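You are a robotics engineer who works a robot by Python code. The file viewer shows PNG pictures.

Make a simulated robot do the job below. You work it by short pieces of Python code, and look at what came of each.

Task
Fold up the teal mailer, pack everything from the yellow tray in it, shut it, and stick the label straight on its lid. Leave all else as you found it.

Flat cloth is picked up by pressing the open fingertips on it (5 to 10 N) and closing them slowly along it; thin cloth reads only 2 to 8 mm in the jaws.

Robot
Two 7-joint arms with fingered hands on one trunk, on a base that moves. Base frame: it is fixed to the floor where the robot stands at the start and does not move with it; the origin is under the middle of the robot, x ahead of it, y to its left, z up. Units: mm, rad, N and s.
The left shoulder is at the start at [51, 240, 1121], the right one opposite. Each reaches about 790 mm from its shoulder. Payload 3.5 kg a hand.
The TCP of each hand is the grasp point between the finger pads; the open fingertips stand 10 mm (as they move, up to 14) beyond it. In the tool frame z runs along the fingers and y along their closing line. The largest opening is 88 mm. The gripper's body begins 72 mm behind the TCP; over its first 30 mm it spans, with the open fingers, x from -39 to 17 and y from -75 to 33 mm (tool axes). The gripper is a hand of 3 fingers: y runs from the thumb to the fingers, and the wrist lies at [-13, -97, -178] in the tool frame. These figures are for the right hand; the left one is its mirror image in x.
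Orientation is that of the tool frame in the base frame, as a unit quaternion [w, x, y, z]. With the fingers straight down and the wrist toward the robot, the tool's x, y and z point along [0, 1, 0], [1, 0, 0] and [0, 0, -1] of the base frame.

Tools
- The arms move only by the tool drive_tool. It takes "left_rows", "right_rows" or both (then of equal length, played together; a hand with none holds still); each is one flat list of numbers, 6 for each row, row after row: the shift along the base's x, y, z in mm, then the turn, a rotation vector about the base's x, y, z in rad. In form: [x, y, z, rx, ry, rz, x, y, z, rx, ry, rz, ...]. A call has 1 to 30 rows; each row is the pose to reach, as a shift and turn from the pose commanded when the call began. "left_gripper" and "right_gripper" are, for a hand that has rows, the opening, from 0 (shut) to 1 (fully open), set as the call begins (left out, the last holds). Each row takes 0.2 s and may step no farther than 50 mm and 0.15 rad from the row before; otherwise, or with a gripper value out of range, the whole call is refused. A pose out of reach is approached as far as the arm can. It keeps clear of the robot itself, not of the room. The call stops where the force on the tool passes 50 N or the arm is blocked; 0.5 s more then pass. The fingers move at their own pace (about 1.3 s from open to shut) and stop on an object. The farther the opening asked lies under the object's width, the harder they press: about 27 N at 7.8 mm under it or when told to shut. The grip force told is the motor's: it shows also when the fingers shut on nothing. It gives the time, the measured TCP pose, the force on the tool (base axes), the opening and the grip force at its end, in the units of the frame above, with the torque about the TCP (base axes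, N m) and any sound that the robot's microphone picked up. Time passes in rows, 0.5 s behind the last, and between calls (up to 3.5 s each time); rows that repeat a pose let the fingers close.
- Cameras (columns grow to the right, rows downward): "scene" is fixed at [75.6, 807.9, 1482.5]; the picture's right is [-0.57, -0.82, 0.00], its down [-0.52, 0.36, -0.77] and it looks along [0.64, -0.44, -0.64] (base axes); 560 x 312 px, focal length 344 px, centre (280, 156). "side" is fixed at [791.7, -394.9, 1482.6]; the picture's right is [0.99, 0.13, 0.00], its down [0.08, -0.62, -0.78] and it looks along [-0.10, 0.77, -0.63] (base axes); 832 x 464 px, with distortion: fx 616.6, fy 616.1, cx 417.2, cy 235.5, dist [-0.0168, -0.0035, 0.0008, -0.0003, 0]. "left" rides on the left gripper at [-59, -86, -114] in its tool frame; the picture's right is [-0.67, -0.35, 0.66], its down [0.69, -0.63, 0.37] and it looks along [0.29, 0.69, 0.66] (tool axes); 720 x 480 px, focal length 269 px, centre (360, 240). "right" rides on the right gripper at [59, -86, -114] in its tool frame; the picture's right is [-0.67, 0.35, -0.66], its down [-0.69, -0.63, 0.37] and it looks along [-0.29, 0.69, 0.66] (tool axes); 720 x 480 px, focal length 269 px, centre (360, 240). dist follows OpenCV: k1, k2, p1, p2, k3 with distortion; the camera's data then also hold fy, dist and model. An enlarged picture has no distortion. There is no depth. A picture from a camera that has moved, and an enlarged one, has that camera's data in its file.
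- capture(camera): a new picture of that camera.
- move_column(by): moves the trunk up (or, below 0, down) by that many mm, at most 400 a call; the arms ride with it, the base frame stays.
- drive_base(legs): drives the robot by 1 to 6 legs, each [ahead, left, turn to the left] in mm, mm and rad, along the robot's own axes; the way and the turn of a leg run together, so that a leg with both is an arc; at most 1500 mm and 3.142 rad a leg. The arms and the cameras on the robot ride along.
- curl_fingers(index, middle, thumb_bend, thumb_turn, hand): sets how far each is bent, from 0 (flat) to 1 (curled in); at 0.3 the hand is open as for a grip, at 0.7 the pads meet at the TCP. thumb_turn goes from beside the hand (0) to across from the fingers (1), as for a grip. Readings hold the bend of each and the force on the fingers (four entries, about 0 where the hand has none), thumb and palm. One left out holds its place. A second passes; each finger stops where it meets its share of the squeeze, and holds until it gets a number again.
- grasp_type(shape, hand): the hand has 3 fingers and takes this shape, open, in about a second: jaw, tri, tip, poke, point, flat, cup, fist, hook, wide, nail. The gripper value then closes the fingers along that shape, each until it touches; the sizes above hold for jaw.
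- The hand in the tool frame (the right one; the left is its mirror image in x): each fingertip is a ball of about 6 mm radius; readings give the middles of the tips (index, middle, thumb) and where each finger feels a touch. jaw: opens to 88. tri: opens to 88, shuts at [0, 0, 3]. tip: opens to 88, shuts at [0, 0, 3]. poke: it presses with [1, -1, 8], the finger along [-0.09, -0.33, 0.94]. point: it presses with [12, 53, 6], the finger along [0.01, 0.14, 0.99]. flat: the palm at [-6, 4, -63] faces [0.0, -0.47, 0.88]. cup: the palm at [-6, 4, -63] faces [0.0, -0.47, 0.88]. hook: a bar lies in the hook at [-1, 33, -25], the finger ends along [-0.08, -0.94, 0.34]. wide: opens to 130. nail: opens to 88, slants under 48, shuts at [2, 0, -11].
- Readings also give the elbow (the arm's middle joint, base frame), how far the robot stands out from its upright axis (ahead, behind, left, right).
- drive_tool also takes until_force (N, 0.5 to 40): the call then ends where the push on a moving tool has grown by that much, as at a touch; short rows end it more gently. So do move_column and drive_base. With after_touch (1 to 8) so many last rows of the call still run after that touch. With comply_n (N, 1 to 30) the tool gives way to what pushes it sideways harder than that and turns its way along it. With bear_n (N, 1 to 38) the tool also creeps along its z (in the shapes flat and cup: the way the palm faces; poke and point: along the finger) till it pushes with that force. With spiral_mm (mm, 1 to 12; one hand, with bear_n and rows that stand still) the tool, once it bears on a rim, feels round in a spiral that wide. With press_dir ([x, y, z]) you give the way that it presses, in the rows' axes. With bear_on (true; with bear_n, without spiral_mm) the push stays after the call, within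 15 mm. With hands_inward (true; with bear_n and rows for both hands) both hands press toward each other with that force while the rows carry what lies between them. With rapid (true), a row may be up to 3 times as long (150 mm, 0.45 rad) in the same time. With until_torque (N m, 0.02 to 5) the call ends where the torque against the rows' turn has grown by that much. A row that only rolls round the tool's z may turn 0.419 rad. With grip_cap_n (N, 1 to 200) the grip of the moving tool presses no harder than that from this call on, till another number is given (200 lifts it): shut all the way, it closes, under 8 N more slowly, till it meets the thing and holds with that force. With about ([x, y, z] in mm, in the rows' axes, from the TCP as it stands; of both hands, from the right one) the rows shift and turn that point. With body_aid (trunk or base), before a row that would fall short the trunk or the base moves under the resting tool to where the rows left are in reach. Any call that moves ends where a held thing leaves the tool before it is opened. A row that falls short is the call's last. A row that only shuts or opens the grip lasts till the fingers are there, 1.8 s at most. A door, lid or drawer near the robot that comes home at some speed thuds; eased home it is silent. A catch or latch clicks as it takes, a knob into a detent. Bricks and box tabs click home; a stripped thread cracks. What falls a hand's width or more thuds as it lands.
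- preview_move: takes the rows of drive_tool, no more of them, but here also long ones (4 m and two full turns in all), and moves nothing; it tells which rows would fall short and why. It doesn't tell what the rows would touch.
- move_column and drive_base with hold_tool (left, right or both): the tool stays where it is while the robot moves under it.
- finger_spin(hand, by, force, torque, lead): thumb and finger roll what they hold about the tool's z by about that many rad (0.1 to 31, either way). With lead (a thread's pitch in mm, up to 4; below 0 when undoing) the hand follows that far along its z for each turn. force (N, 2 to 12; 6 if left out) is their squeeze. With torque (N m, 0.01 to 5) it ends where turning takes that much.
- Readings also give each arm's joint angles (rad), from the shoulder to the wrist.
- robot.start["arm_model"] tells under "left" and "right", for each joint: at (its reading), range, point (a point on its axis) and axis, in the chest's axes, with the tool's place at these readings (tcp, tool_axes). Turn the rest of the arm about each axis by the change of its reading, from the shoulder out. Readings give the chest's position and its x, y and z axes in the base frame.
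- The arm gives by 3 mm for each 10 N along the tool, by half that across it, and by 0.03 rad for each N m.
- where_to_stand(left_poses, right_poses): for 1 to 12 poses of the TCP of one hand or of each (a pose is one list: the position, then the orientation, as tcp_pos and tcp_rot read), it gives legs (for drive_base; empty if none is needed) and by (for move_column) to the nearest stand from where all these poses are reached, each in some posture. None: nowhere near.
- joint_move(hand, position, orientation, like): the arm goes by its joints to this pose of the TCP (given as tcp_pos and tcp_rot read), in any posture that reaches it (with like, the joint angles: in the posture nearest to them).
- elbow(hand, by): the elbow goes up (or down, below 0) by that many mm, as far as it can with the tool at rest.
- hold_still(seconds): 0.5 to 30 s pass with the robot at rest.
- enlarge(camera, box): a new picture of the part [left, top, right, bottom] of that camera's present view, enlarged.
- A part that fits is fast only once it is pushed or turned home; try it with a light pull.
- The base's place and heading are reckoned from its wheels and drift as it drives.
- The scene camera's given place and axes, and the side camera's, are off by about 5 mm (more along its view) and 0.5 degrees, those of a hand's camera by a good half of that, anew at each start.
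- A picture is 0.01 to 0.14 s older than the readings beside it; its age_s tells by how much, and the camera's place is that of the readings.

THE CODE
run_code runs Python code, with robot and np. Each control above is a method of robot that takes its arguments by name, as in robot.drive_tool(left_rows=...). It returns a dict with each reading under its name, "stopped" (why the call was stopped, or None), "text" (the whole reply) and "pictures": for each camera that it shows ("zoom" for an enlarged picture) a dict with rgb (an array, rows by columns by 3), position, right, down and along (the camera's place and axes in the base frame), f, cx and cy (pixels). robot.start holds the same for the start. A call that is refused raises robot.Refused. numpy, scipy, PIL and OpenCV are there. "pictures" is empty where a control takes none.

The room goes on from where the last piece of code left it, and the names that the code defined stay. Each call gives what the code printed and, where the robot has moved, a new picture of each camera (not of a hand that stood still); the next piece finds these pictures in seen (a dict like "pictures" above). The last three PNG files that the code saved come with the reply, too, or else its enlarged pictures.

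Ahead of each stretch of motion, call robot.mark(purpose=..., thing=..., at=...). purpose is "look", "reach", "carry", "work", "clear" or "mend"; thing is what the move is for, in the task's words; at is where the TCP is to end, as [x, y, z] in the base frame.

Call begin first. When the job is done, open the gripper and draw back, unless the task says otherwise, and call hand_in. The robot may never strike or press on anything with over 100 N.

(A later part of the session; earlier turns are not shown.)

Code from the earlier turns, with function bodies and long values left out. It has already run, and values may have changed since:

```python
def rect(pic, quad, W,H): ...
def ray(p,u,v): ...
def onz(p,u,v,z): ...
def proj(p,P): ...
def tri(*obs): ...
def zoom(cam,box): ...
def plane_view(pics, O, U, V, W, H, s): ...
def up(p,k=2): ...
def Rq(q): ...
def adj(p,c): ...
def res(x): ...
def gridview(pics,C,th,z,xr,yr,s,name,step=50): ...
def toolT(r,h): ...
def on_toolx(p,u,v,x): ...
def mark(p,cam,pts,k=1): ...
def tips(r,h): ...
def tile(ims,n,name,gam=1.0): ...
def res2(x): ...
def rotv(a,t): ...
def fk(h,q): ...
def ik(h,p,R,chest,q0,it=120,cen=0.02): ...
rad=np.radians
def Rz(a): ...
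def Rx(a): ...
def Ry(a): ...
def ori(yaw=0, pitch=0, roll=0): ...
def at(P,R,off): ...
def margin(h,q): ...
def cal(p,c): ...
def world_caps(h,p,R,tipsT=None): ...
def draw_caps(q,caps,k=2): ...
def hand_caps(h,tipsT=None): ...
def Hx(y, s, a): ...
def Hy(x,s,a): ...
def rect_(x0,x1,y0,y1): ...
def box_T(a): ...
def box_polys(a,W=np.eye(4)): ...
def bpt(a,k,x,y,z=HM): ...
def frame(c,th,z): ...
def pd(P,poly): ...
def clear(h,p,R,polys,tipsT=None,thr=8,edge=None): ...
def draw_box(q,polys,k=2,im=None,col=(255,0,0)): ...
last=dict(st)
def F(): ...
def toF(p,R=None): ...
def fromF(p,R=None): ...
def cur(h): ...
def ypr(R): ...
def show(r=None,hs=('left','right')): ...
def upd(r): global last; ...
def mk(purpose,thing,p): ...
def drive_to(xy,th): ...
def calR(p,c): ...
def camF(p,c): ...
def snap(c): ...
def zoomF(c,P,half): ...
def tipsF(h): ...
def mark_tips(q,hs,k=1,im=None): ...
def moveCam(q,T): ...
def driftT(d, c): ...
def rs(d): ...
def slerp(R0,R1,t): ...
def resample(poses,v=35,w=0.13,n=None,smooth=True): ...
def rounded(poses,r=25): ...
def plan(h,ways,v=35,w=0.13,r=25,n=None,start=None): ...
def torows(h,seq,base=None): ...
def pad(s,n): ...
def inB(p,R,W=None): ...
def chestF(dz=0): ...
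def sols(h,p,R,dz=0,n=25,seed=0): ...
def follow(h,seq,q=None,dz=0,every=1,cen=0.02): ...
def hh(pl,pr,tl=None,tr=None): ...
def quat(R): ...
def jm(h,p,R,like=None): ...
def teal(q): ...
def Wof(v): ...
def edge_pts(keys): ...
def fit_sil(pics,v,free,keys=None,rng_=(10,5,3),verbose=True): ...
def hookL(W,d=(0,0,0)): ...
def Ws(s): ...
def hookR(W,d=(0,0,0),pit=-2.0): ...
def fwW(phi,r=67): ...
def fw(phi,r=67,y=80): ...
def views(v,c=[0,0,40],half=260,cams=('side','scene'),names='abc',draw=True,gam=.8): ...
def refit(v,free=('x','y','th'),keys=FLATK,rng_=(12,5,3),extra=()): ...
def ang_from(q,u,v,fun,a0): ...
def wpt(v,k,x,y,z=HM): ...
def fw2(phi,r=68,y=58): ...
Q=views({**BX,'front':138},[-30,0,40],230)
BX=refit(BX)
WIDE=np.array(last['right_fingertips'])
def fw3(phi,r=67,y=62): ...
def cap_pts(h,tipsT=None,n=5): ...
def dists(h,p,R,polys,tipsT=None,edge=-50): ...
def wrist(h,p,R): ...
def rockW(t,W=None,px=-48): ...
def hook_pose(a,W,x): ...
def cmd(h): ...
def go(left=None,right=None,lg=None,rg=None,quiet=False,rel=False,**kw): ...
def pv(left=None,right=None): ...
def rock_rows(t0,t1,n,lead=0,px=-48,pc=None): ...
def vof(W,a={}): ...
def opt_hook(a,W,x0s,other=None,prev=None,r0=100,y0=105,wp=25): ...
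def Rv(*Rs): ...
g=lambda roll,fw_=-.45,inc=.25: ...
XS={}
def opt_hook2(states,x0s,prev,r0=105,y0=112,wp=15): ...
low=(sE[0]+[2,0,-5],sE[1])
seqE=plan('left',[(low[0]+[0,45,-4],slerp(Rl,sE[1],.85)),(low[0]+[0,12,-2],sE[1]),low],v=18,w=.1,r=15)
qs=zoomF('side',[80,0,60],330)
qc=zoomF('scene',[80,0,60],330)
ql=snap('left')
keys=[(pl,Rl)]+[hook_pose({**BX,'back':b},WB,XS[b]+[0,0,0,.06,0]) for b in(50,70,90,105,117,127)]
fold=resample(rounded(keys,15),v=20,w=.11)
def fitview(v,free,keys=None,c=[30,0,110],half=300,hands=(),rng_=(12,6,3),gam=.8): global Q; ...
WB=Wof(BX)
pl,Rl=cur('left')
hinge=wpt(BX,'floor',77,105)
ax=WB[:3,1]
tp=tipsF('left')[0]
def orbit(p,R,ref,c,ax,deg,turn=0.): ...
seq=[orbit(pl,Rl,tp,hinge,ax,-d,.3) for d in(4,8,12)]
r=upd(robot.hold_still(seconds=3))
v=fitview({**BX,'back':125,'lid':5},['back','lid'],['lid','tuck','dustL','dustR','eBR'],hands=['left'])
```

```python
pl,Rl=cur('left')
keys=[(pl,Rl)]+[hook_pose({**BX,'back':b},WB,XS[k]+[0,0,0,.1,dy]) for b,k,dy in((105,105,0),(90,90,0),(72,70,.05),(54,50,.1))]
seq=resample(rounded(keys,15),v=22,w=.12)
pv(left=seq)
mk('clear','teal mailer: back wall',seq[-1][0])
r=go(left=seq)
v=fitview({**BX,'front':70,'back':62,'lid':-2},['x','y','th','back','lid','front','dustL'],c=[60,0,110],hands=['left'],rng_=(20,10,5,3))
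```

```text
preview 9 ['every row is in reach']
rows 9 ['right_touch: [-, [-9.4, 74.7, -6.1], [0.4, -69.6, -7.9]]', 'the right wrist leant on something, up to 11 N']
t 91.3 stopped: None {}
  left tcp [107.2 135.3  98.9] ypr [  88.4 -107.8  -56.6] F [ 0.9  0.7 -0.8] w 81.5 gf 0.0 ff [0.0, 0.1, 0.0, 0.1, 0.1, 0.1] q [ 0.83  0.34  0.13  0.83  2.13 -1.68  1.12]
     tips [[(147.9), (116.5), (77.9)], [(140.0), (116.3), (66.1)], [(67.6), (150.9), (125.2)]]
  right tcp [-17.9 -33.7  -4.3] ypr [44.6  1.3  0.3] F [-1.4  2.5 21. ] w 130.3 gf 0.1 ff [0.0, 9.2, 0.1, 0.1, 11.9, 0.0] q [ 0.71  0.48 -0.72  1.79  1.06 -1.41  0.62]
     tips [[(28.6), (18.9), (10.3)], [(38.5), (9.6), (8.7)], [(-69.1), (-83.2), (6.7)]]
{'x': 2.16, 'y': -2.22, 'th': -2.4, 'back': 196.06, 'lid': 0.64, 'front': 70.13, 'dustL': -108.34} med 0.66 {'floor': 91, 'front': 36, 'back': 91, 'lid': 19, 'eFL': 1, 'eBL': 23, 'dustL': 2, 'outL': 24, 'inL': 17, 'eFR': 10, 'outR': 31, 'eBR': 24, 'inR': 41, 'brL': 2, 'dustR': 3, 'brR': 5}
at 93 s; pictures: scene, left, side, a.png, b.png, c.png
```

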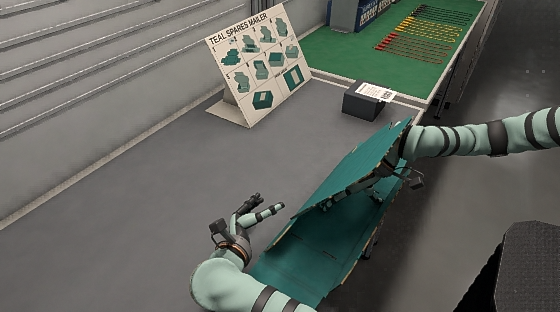

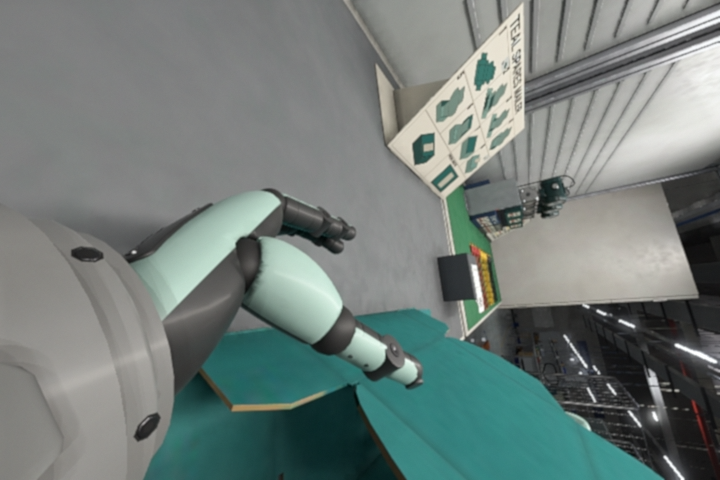

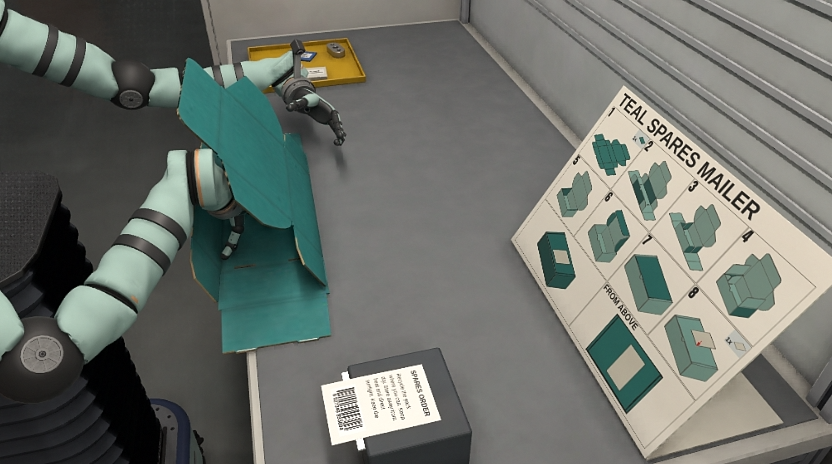

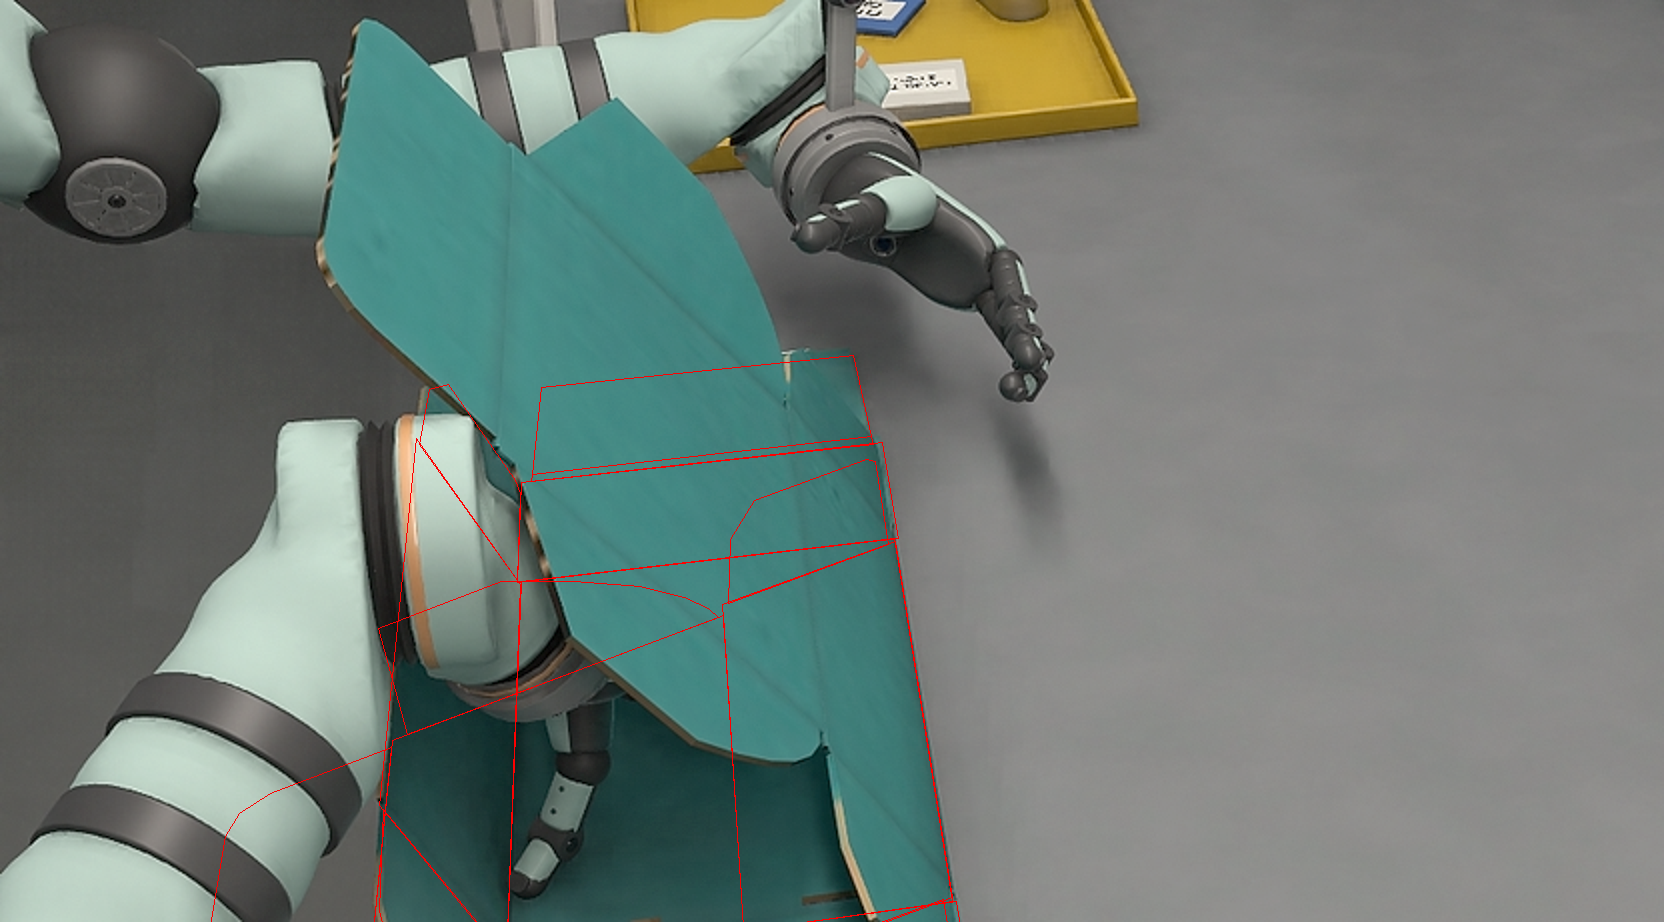

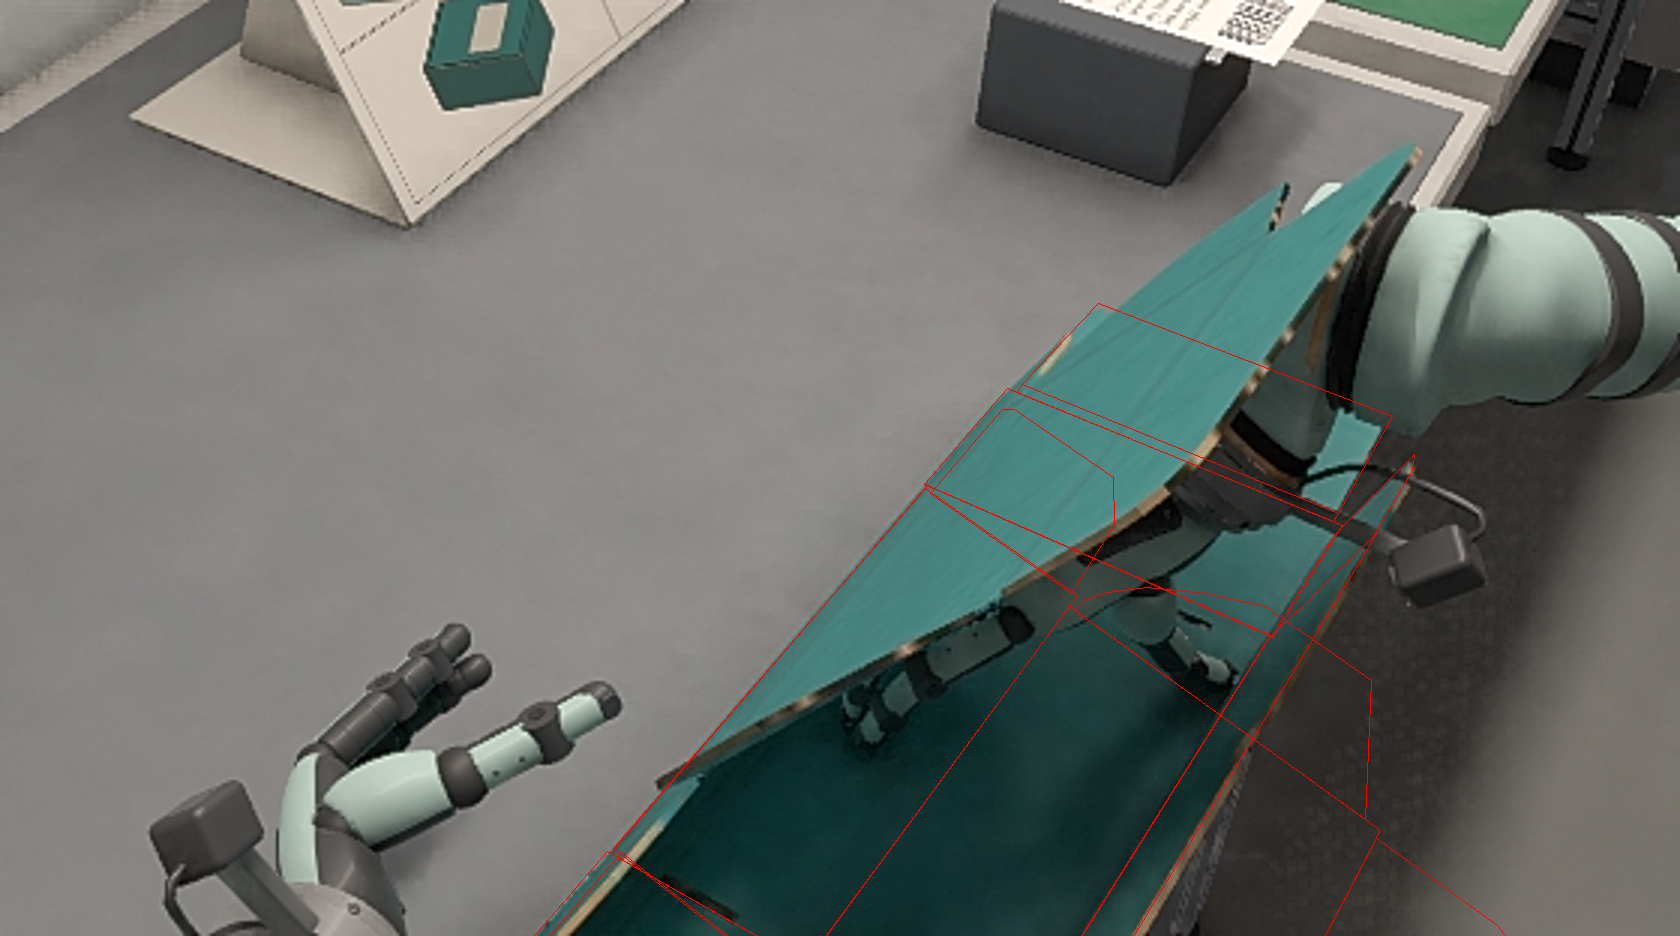

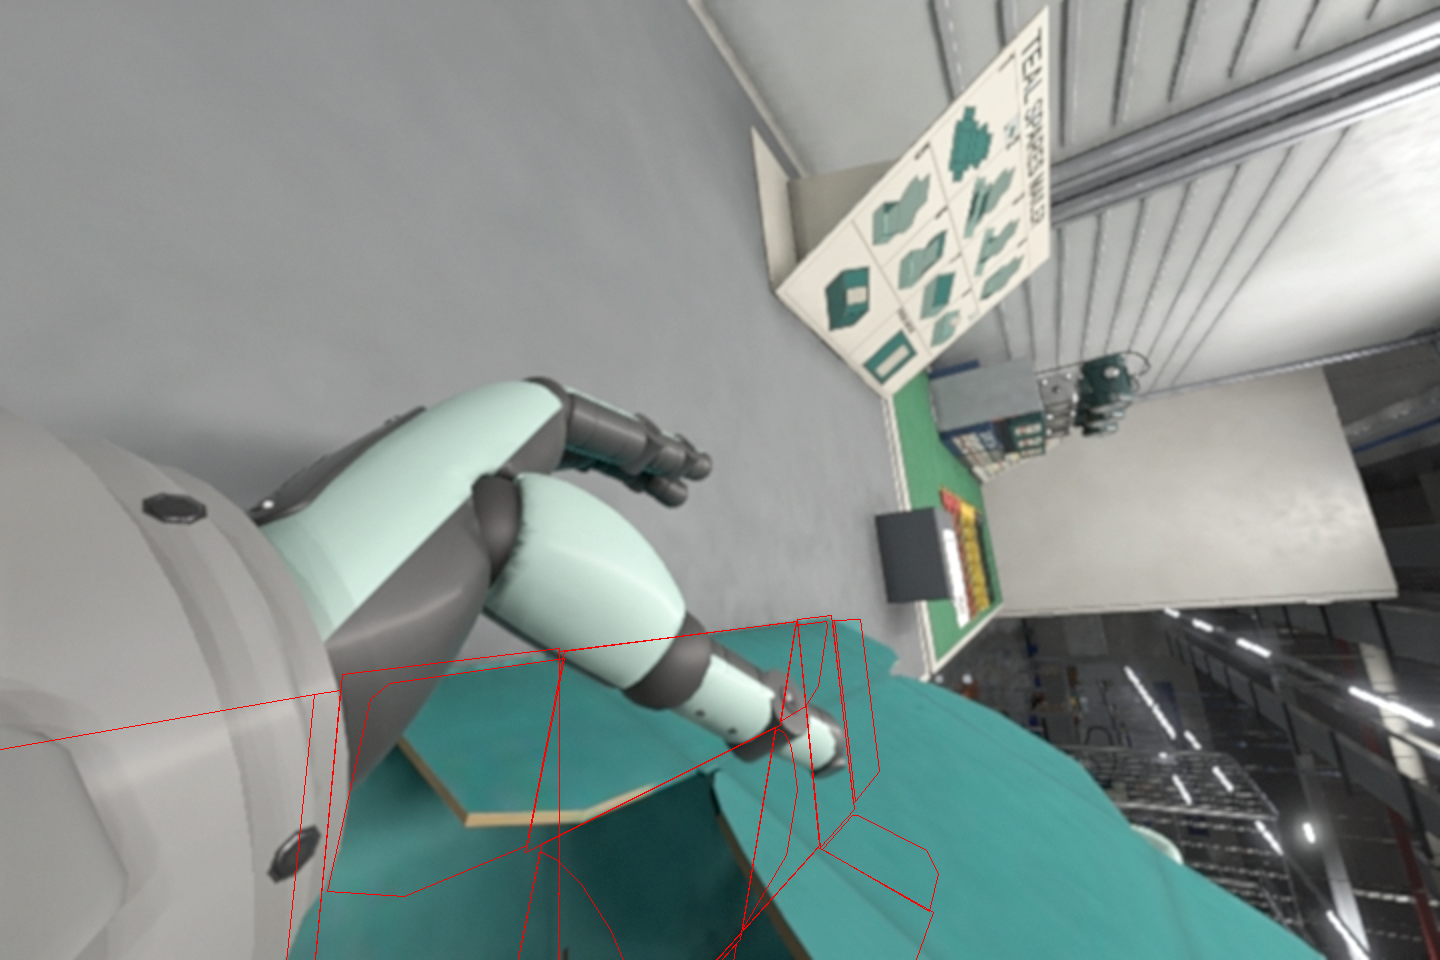

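```python
w=wrist('right',*cur('right'));print(w)
qa=zoomF('side',w+[30,0,20],130);qb=zoomF('scene',w+[30,0,20],130);qr=snap('right')
v=dict(BX,front=70,back=120,lid=2,dustL=-30)
tile([up(qa,2)],1,'a.png',.75);tile([up(qb,3)],1,'b.png',.75)
v=fit_sil([Q[0],Q[1]],v,['back','lid','dustL','dustR','tuck'],['lid','tuck','dustL','dustR','eBR'],(14,7,3))
draw_box(Q[0],box_polys(v,Wof(v))).save('c.png')
print(clear('right',*cur('right'),{k:P_ for k,P_ in box_polys(v,Wof(v)).items() if k in('lid','tuck','dustR','back')},np.array(last['right_fingertips']),thr=15))
```

```text
[ -80.5446 -114.2754  171.2789]
{'back': 113.97, 'lid': 12.15, 'dustL': -15.19, 'dustR': 2.26, 'tuck': -2.01} med 0.7 {'lid': 53, 'tuck': 82, 'dustL': 32, 'dustR': 26, 'eBR': 25}
{'lid:wrist': -11.3, 'dustR:wrist': -11.3, 'tuck:wrist': -10.1, 'lid:flange': 10.8, 'back:prox1': 11.5, 'dustR:flange': 11.7, 'back:mid1': 12.1}
at 96 s; pictures: a.png, b.png, c.png
```

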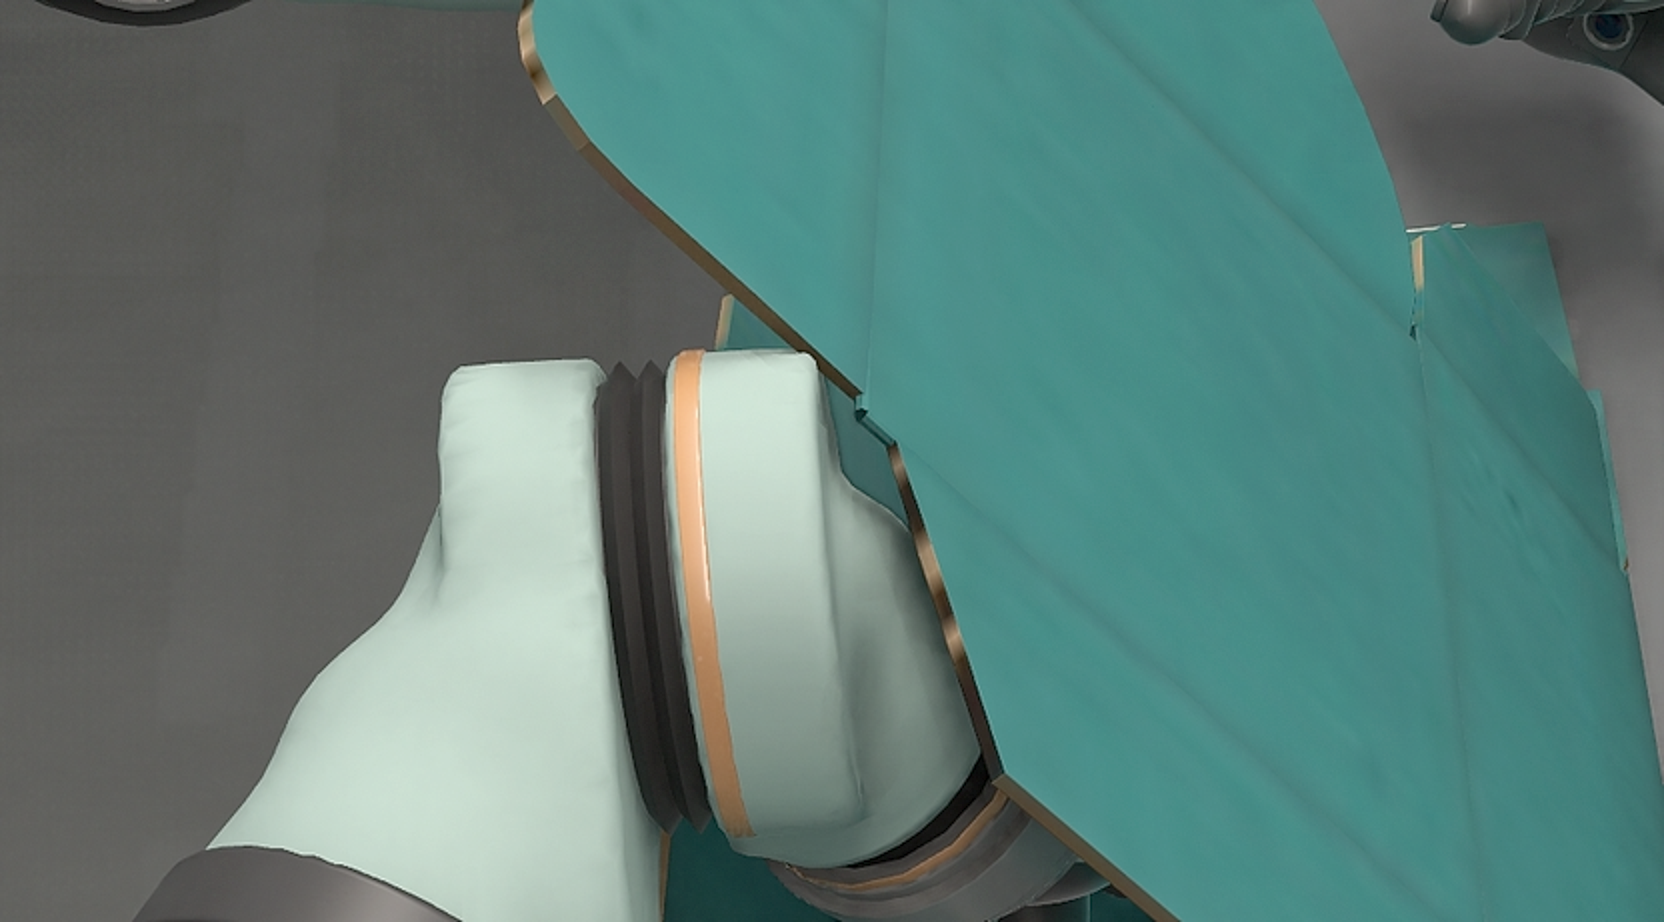

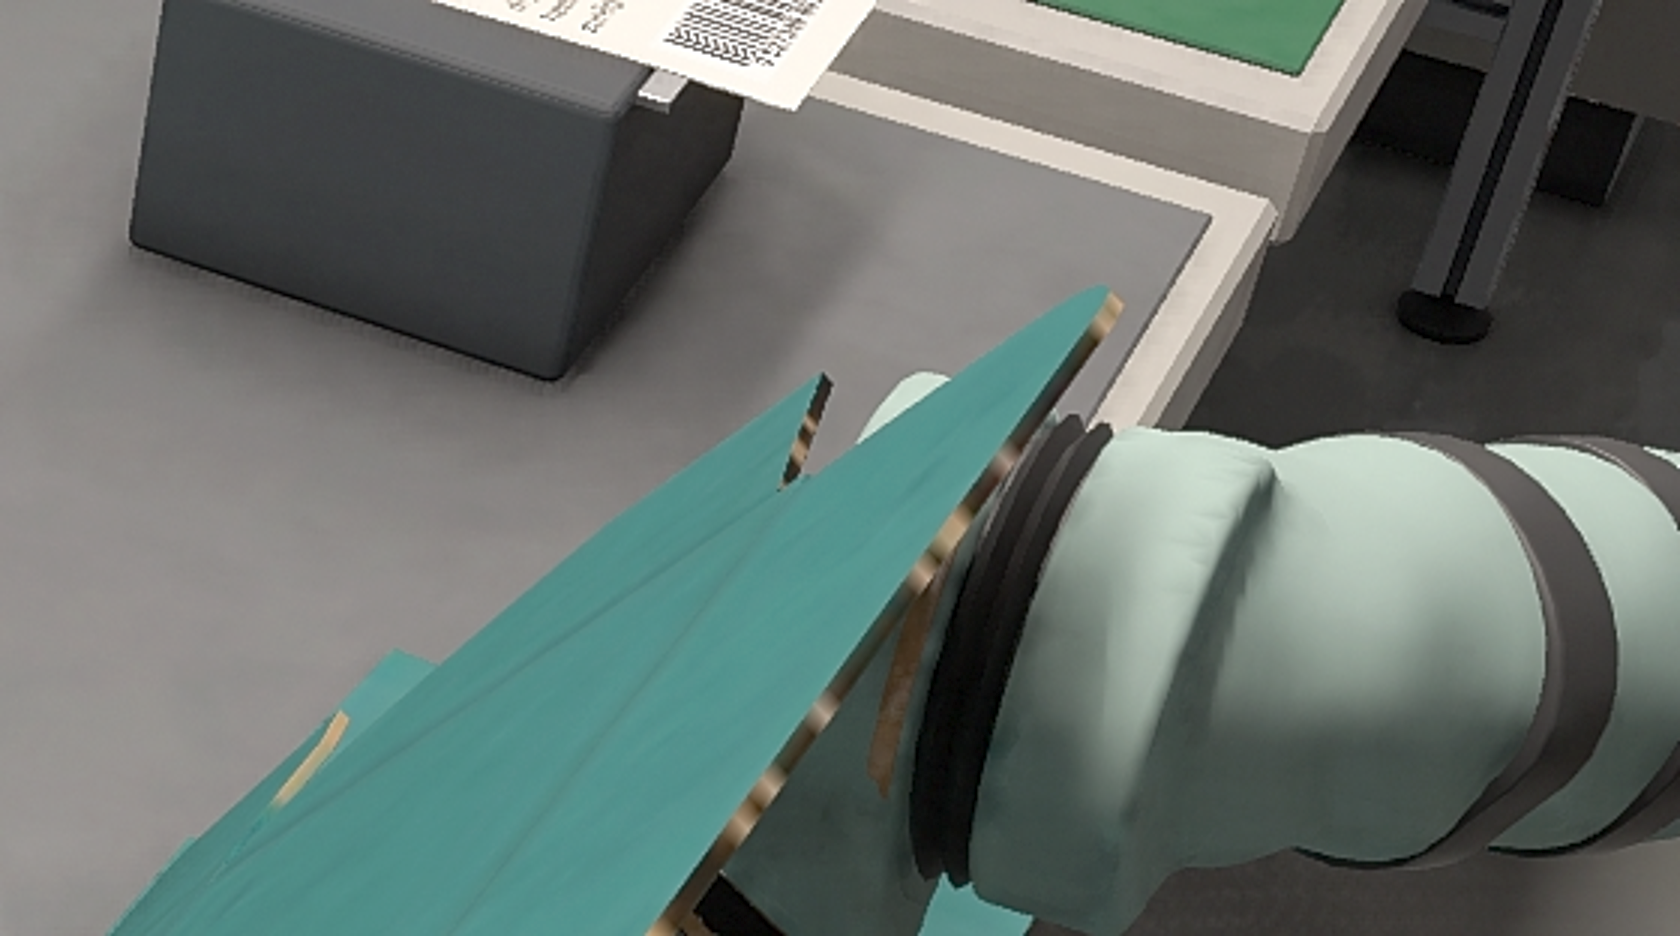

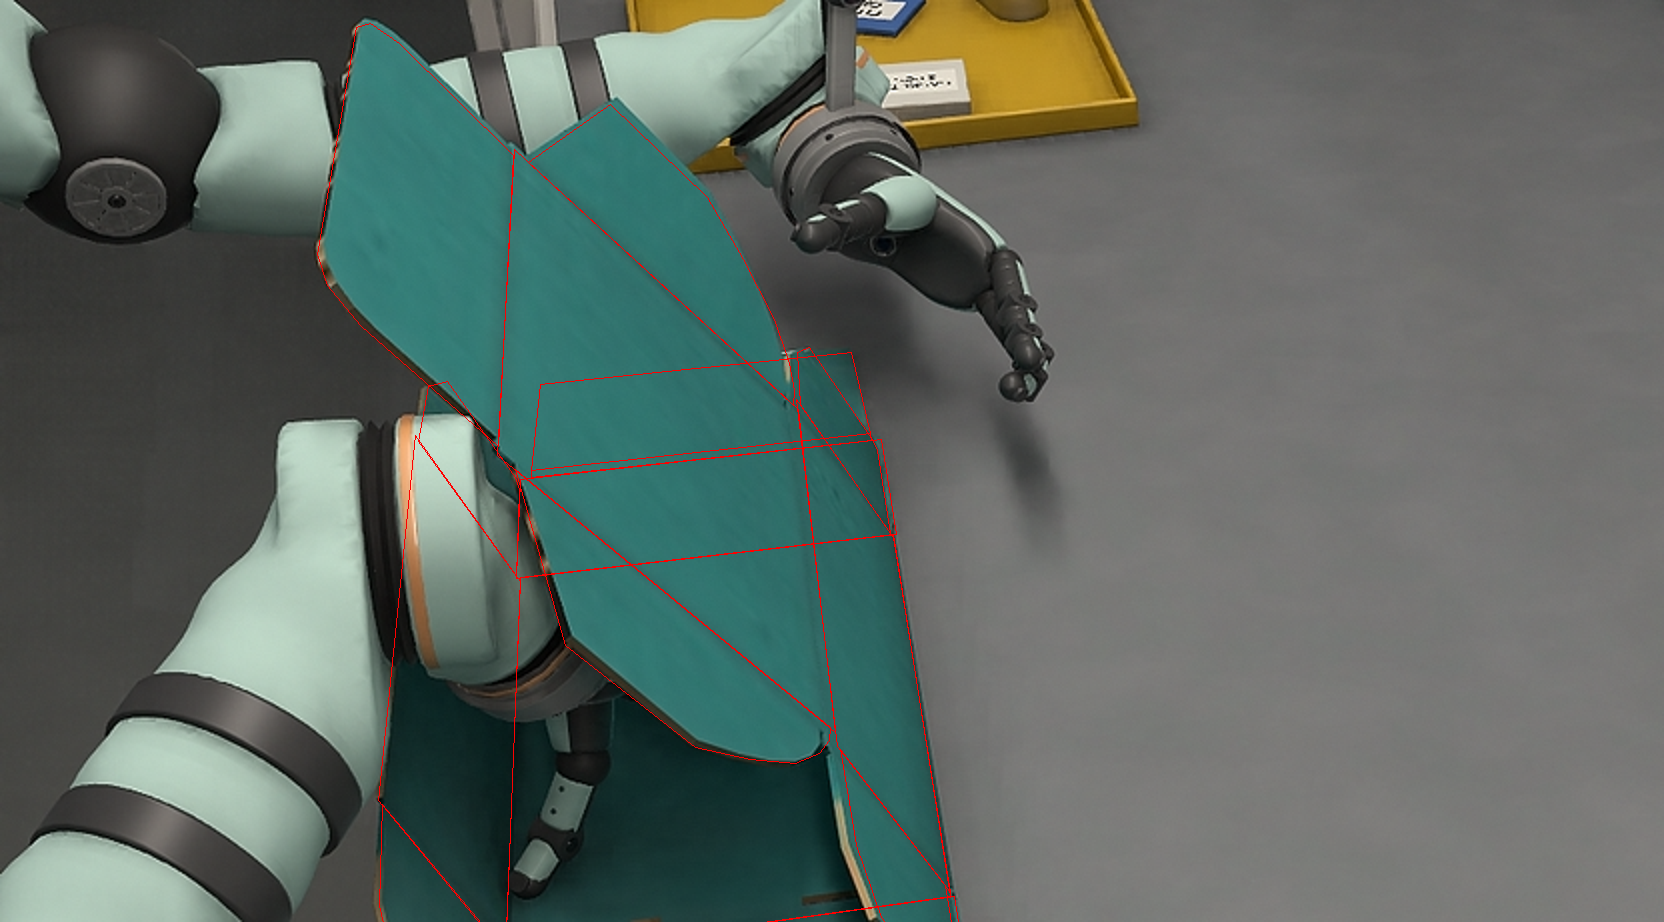

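```python
p,R=cur('right');T=tipsF('right');a=T[1]-T[2];a[2]=0;a/=np.linalg.norm(a);c=(T[1]+T[2])/2-[0,0,4]
seq=[(c+rotv(a,-rad(d))@(p-c),rotv(a,-rad(d))@R) for d in(2,4,6,8,10,12)]
print(wrist('right',*seq[-1]),clear('right',*seq[-1],{k:P_ for k,P_ in box_polys(v,Wof(v)).items() if k in('lid','tuck','dustR','back','front','eFR')},np.array(last['right_fingertips']),thr=12))
mk('mend','teal mailer: lid',seq[-1][0])
r=go(right=seq,rel=True,bear_n=16,bear_on=True)
v=fitview({**v,'back':100,'lid':3},None,c=[60,0,110])
```

```text
[-103.5375  -87.633   170.9511] {'front:ttip': 1.8, 'front:thumb': 5.3, 'tuck:wrist': 7.9, 'lid:wrist': 8.1}
rows 6 ['left_touch: [-, -, [3.7, -56.0, 2.2]]', 'right_touch: [[5.8, 69.8, -8.4], [-6.8, 74.2, -4.9], [2.2, -71.3, -9.0]]', 'the right wrist leant on something, up to 13 N']
t 98.6 stopped: None {}
  left tcp [107.4 137.4  98.9] ypr [  88.4 -107.8  -56.6] F [ 0.6 -0.2 -0.6] w 81.4 gf 0.0 ff [0.0, 0.1, 0.0, 0.1, 0.7, 0.1] q [ 0.83  0.34  0.13  0.82  2.13 -1.68  1.12]
     tips [[(148.1), (118.6), (77.9)], [(140.2), (118.4), (66.1)], [(67.8), (152.9), (125.2)]]
  right tcp [-18.5 -33.6  -4.5] ypr [ 44.2   0.6 -11.5] F [-5.2  1.1 14.9] w 129.7 gf 0.1 ff [1.1, 6.7, 0.0, 0.0, 7.4, 0.1] q [ 0.72  0.45 -0.79  1.85  0.87 -1.53  0.7 ]
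     tips [[(26.7), (20.8), (8.0)], [(37.7), (9.6), (9.5)], [(-72.5), (-80.4), (6.8)]]
at 100 s; pictures: scene, right, left, side, a.png, b.png
```

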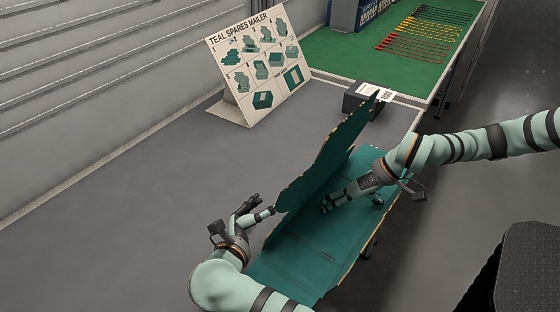

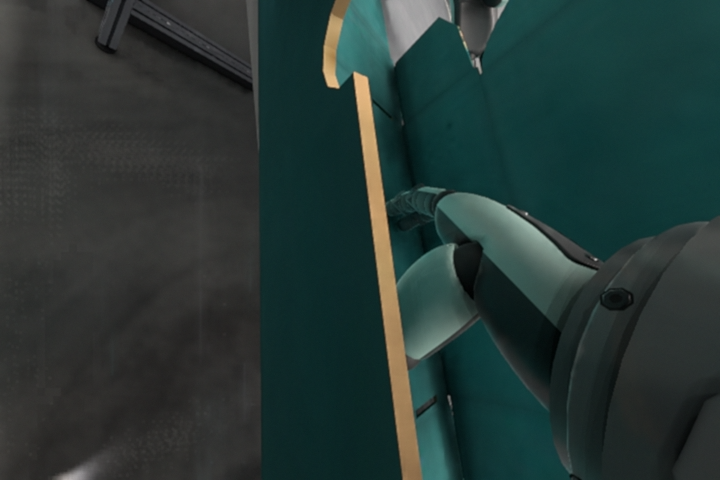

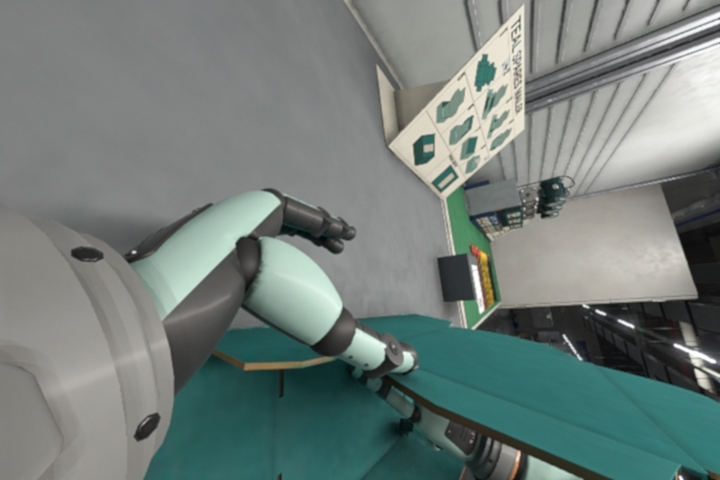

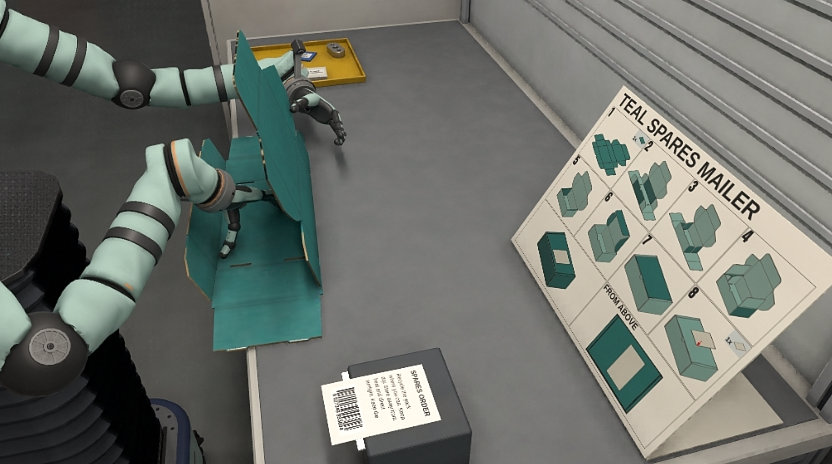

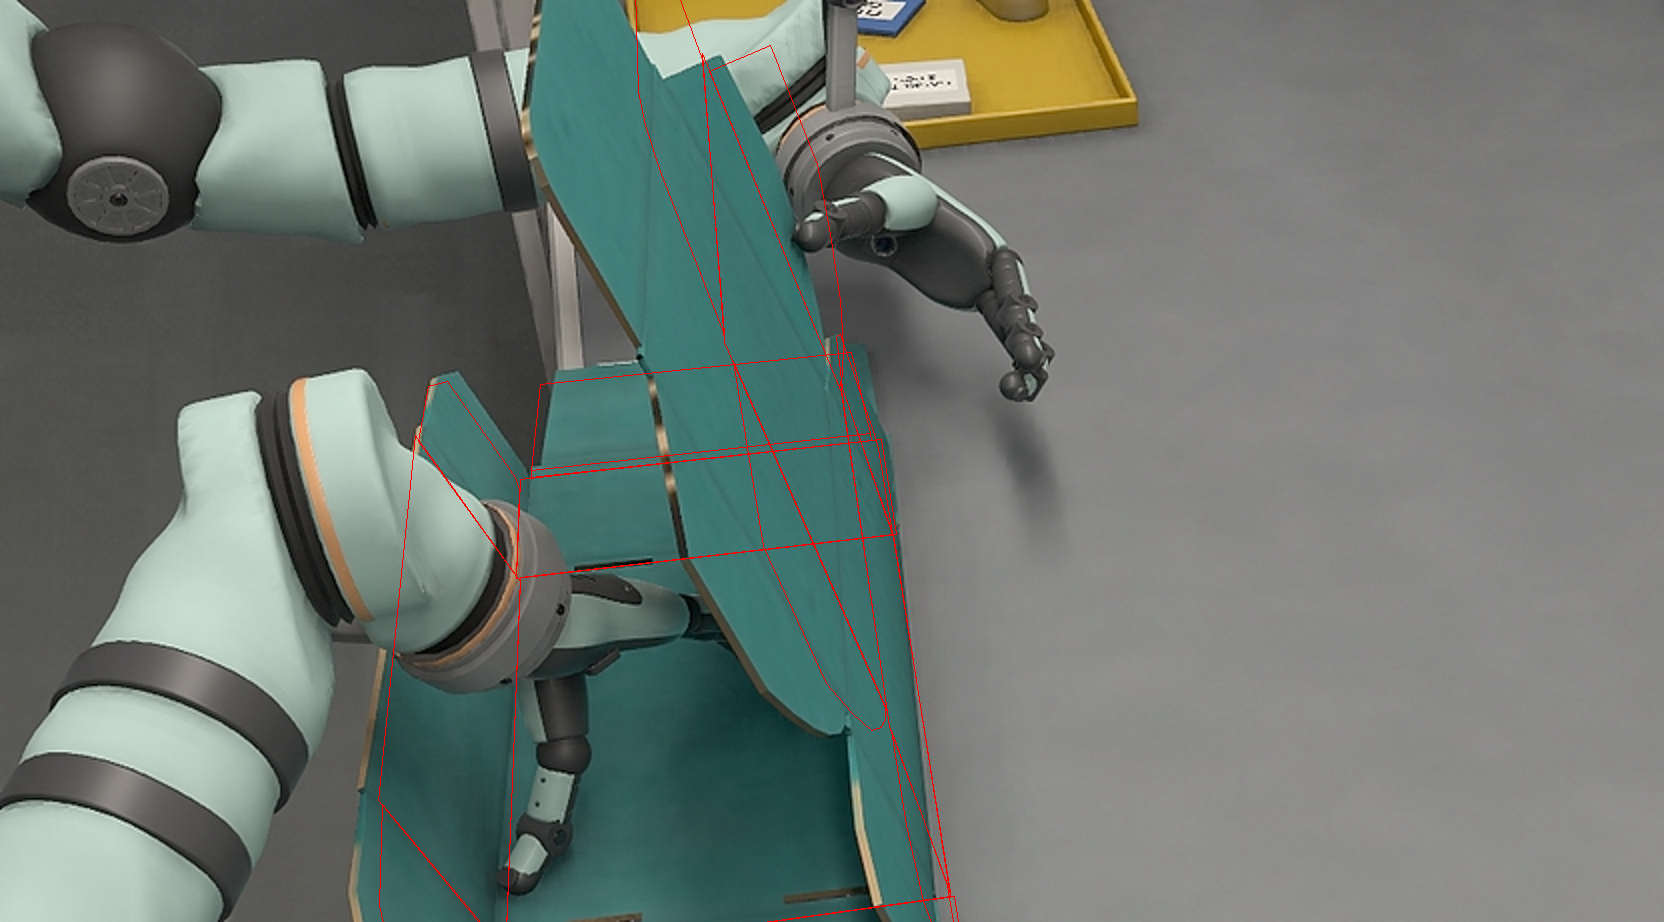

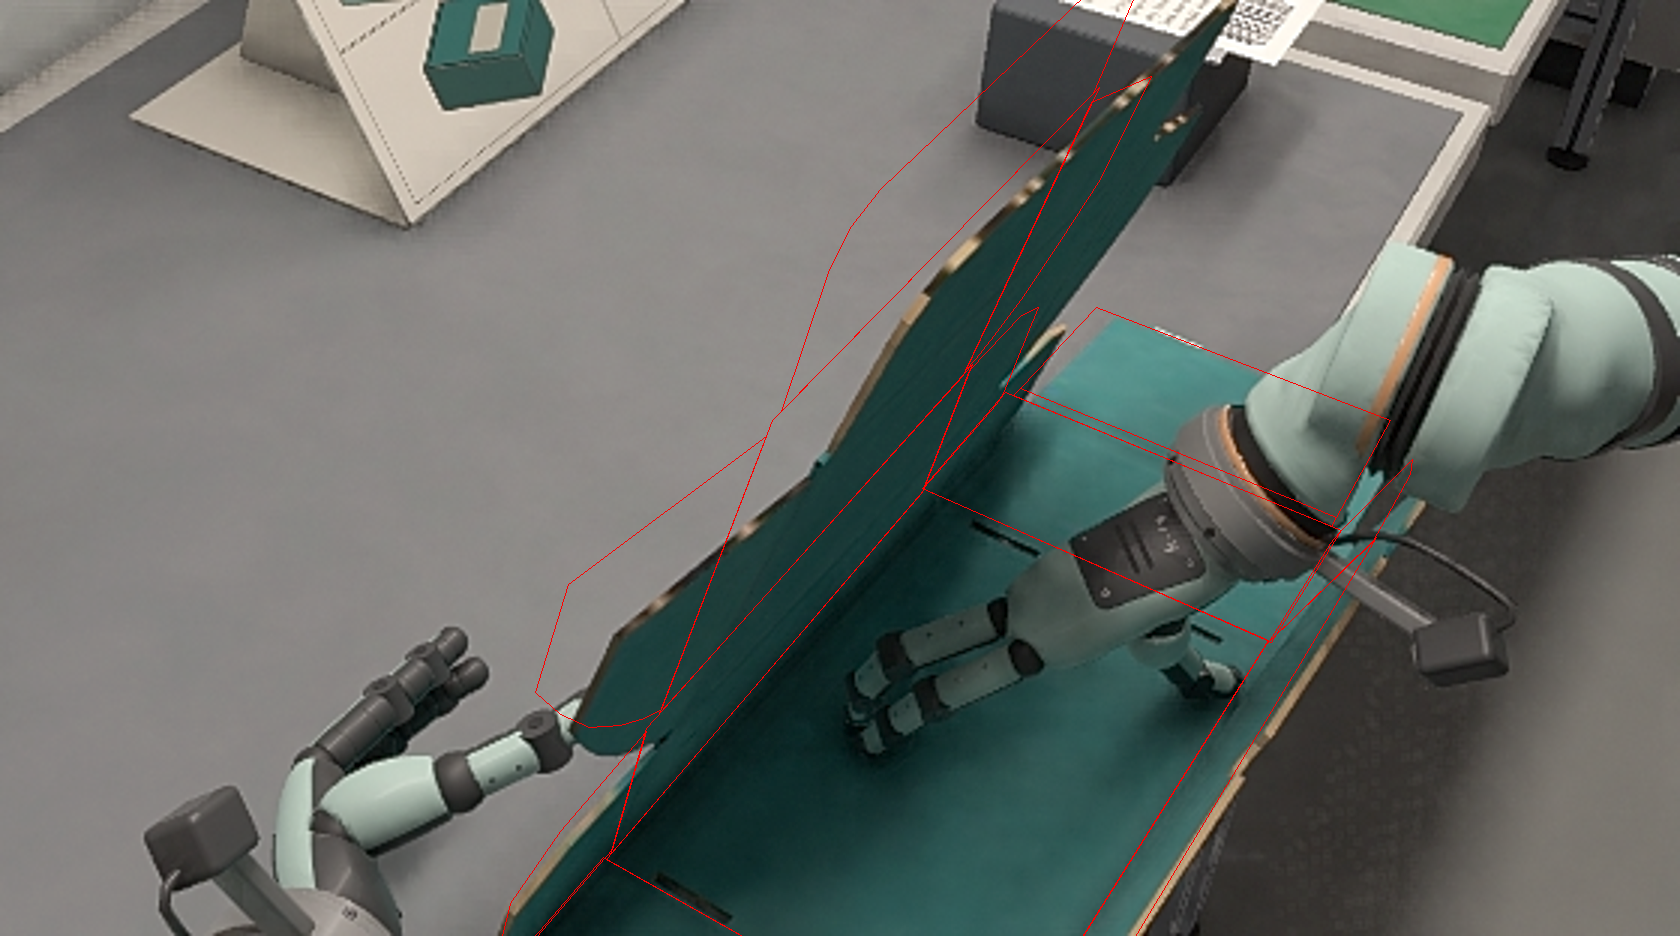

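```python
import inspect
print(BX); print(v)
show()
```

```text
{'x': 1.92, 'y': 0.79, 'th': -2.38, 'front': 74}
{'x': 1.92, 'y': 0.79, 'th': -2.38, 'front': 70, 'back': 100, 'lid': 3, 'dustL': -15.19, 'dustR': 2.26, 'tuck': -2.01}
t 98.6 stopped: None {}
  left tcp [107.4 137.4  98.9] ypr [  88.4 -107.8  -56.6] F [ 0.6 -0.2 -0.6] w 81.4 gf 0.0 ff [0.0, 0.1, 0.0, 0.1, 0.7, 0.1] q [ 0.83  0.34  0.13  0.82  2.13 -1.68  1.12]
     tips [[(148.1), (118.6), (77.9)], [(140.2), (118.4), (66.1)], [(67.8), (152.9), (125.2)]]
  right tcp [-18.5 -33.6  -4.5] ypr [ 44.2   0.6 -11.5] F [-5.2  1.1 14.9] w 129.7 gf 0.1 ff [1.1, 6.7, 0.0, 0.0, 7.4, 0.1] q [ 0.72  0.45 -0.79  1.85  0.87 -1.53  0.7 ]
     tips [[(26.7), (20.8), (8.0)], [(37.7), (9.6), (9.5)], [(-72.5), (-80.4), (6.8)]]
at 100 s; pictures: none, as the robot has not moved
```

```python
v=dict(x=-2,y=8,th=-5,front=70,back=104,lid=4,dustL=-5,dustR=2,tuck=-2)
Q=views(v,c=[30,0,60],half=330)
```

```text
at 103 s; pictures: a.png, b.png
```

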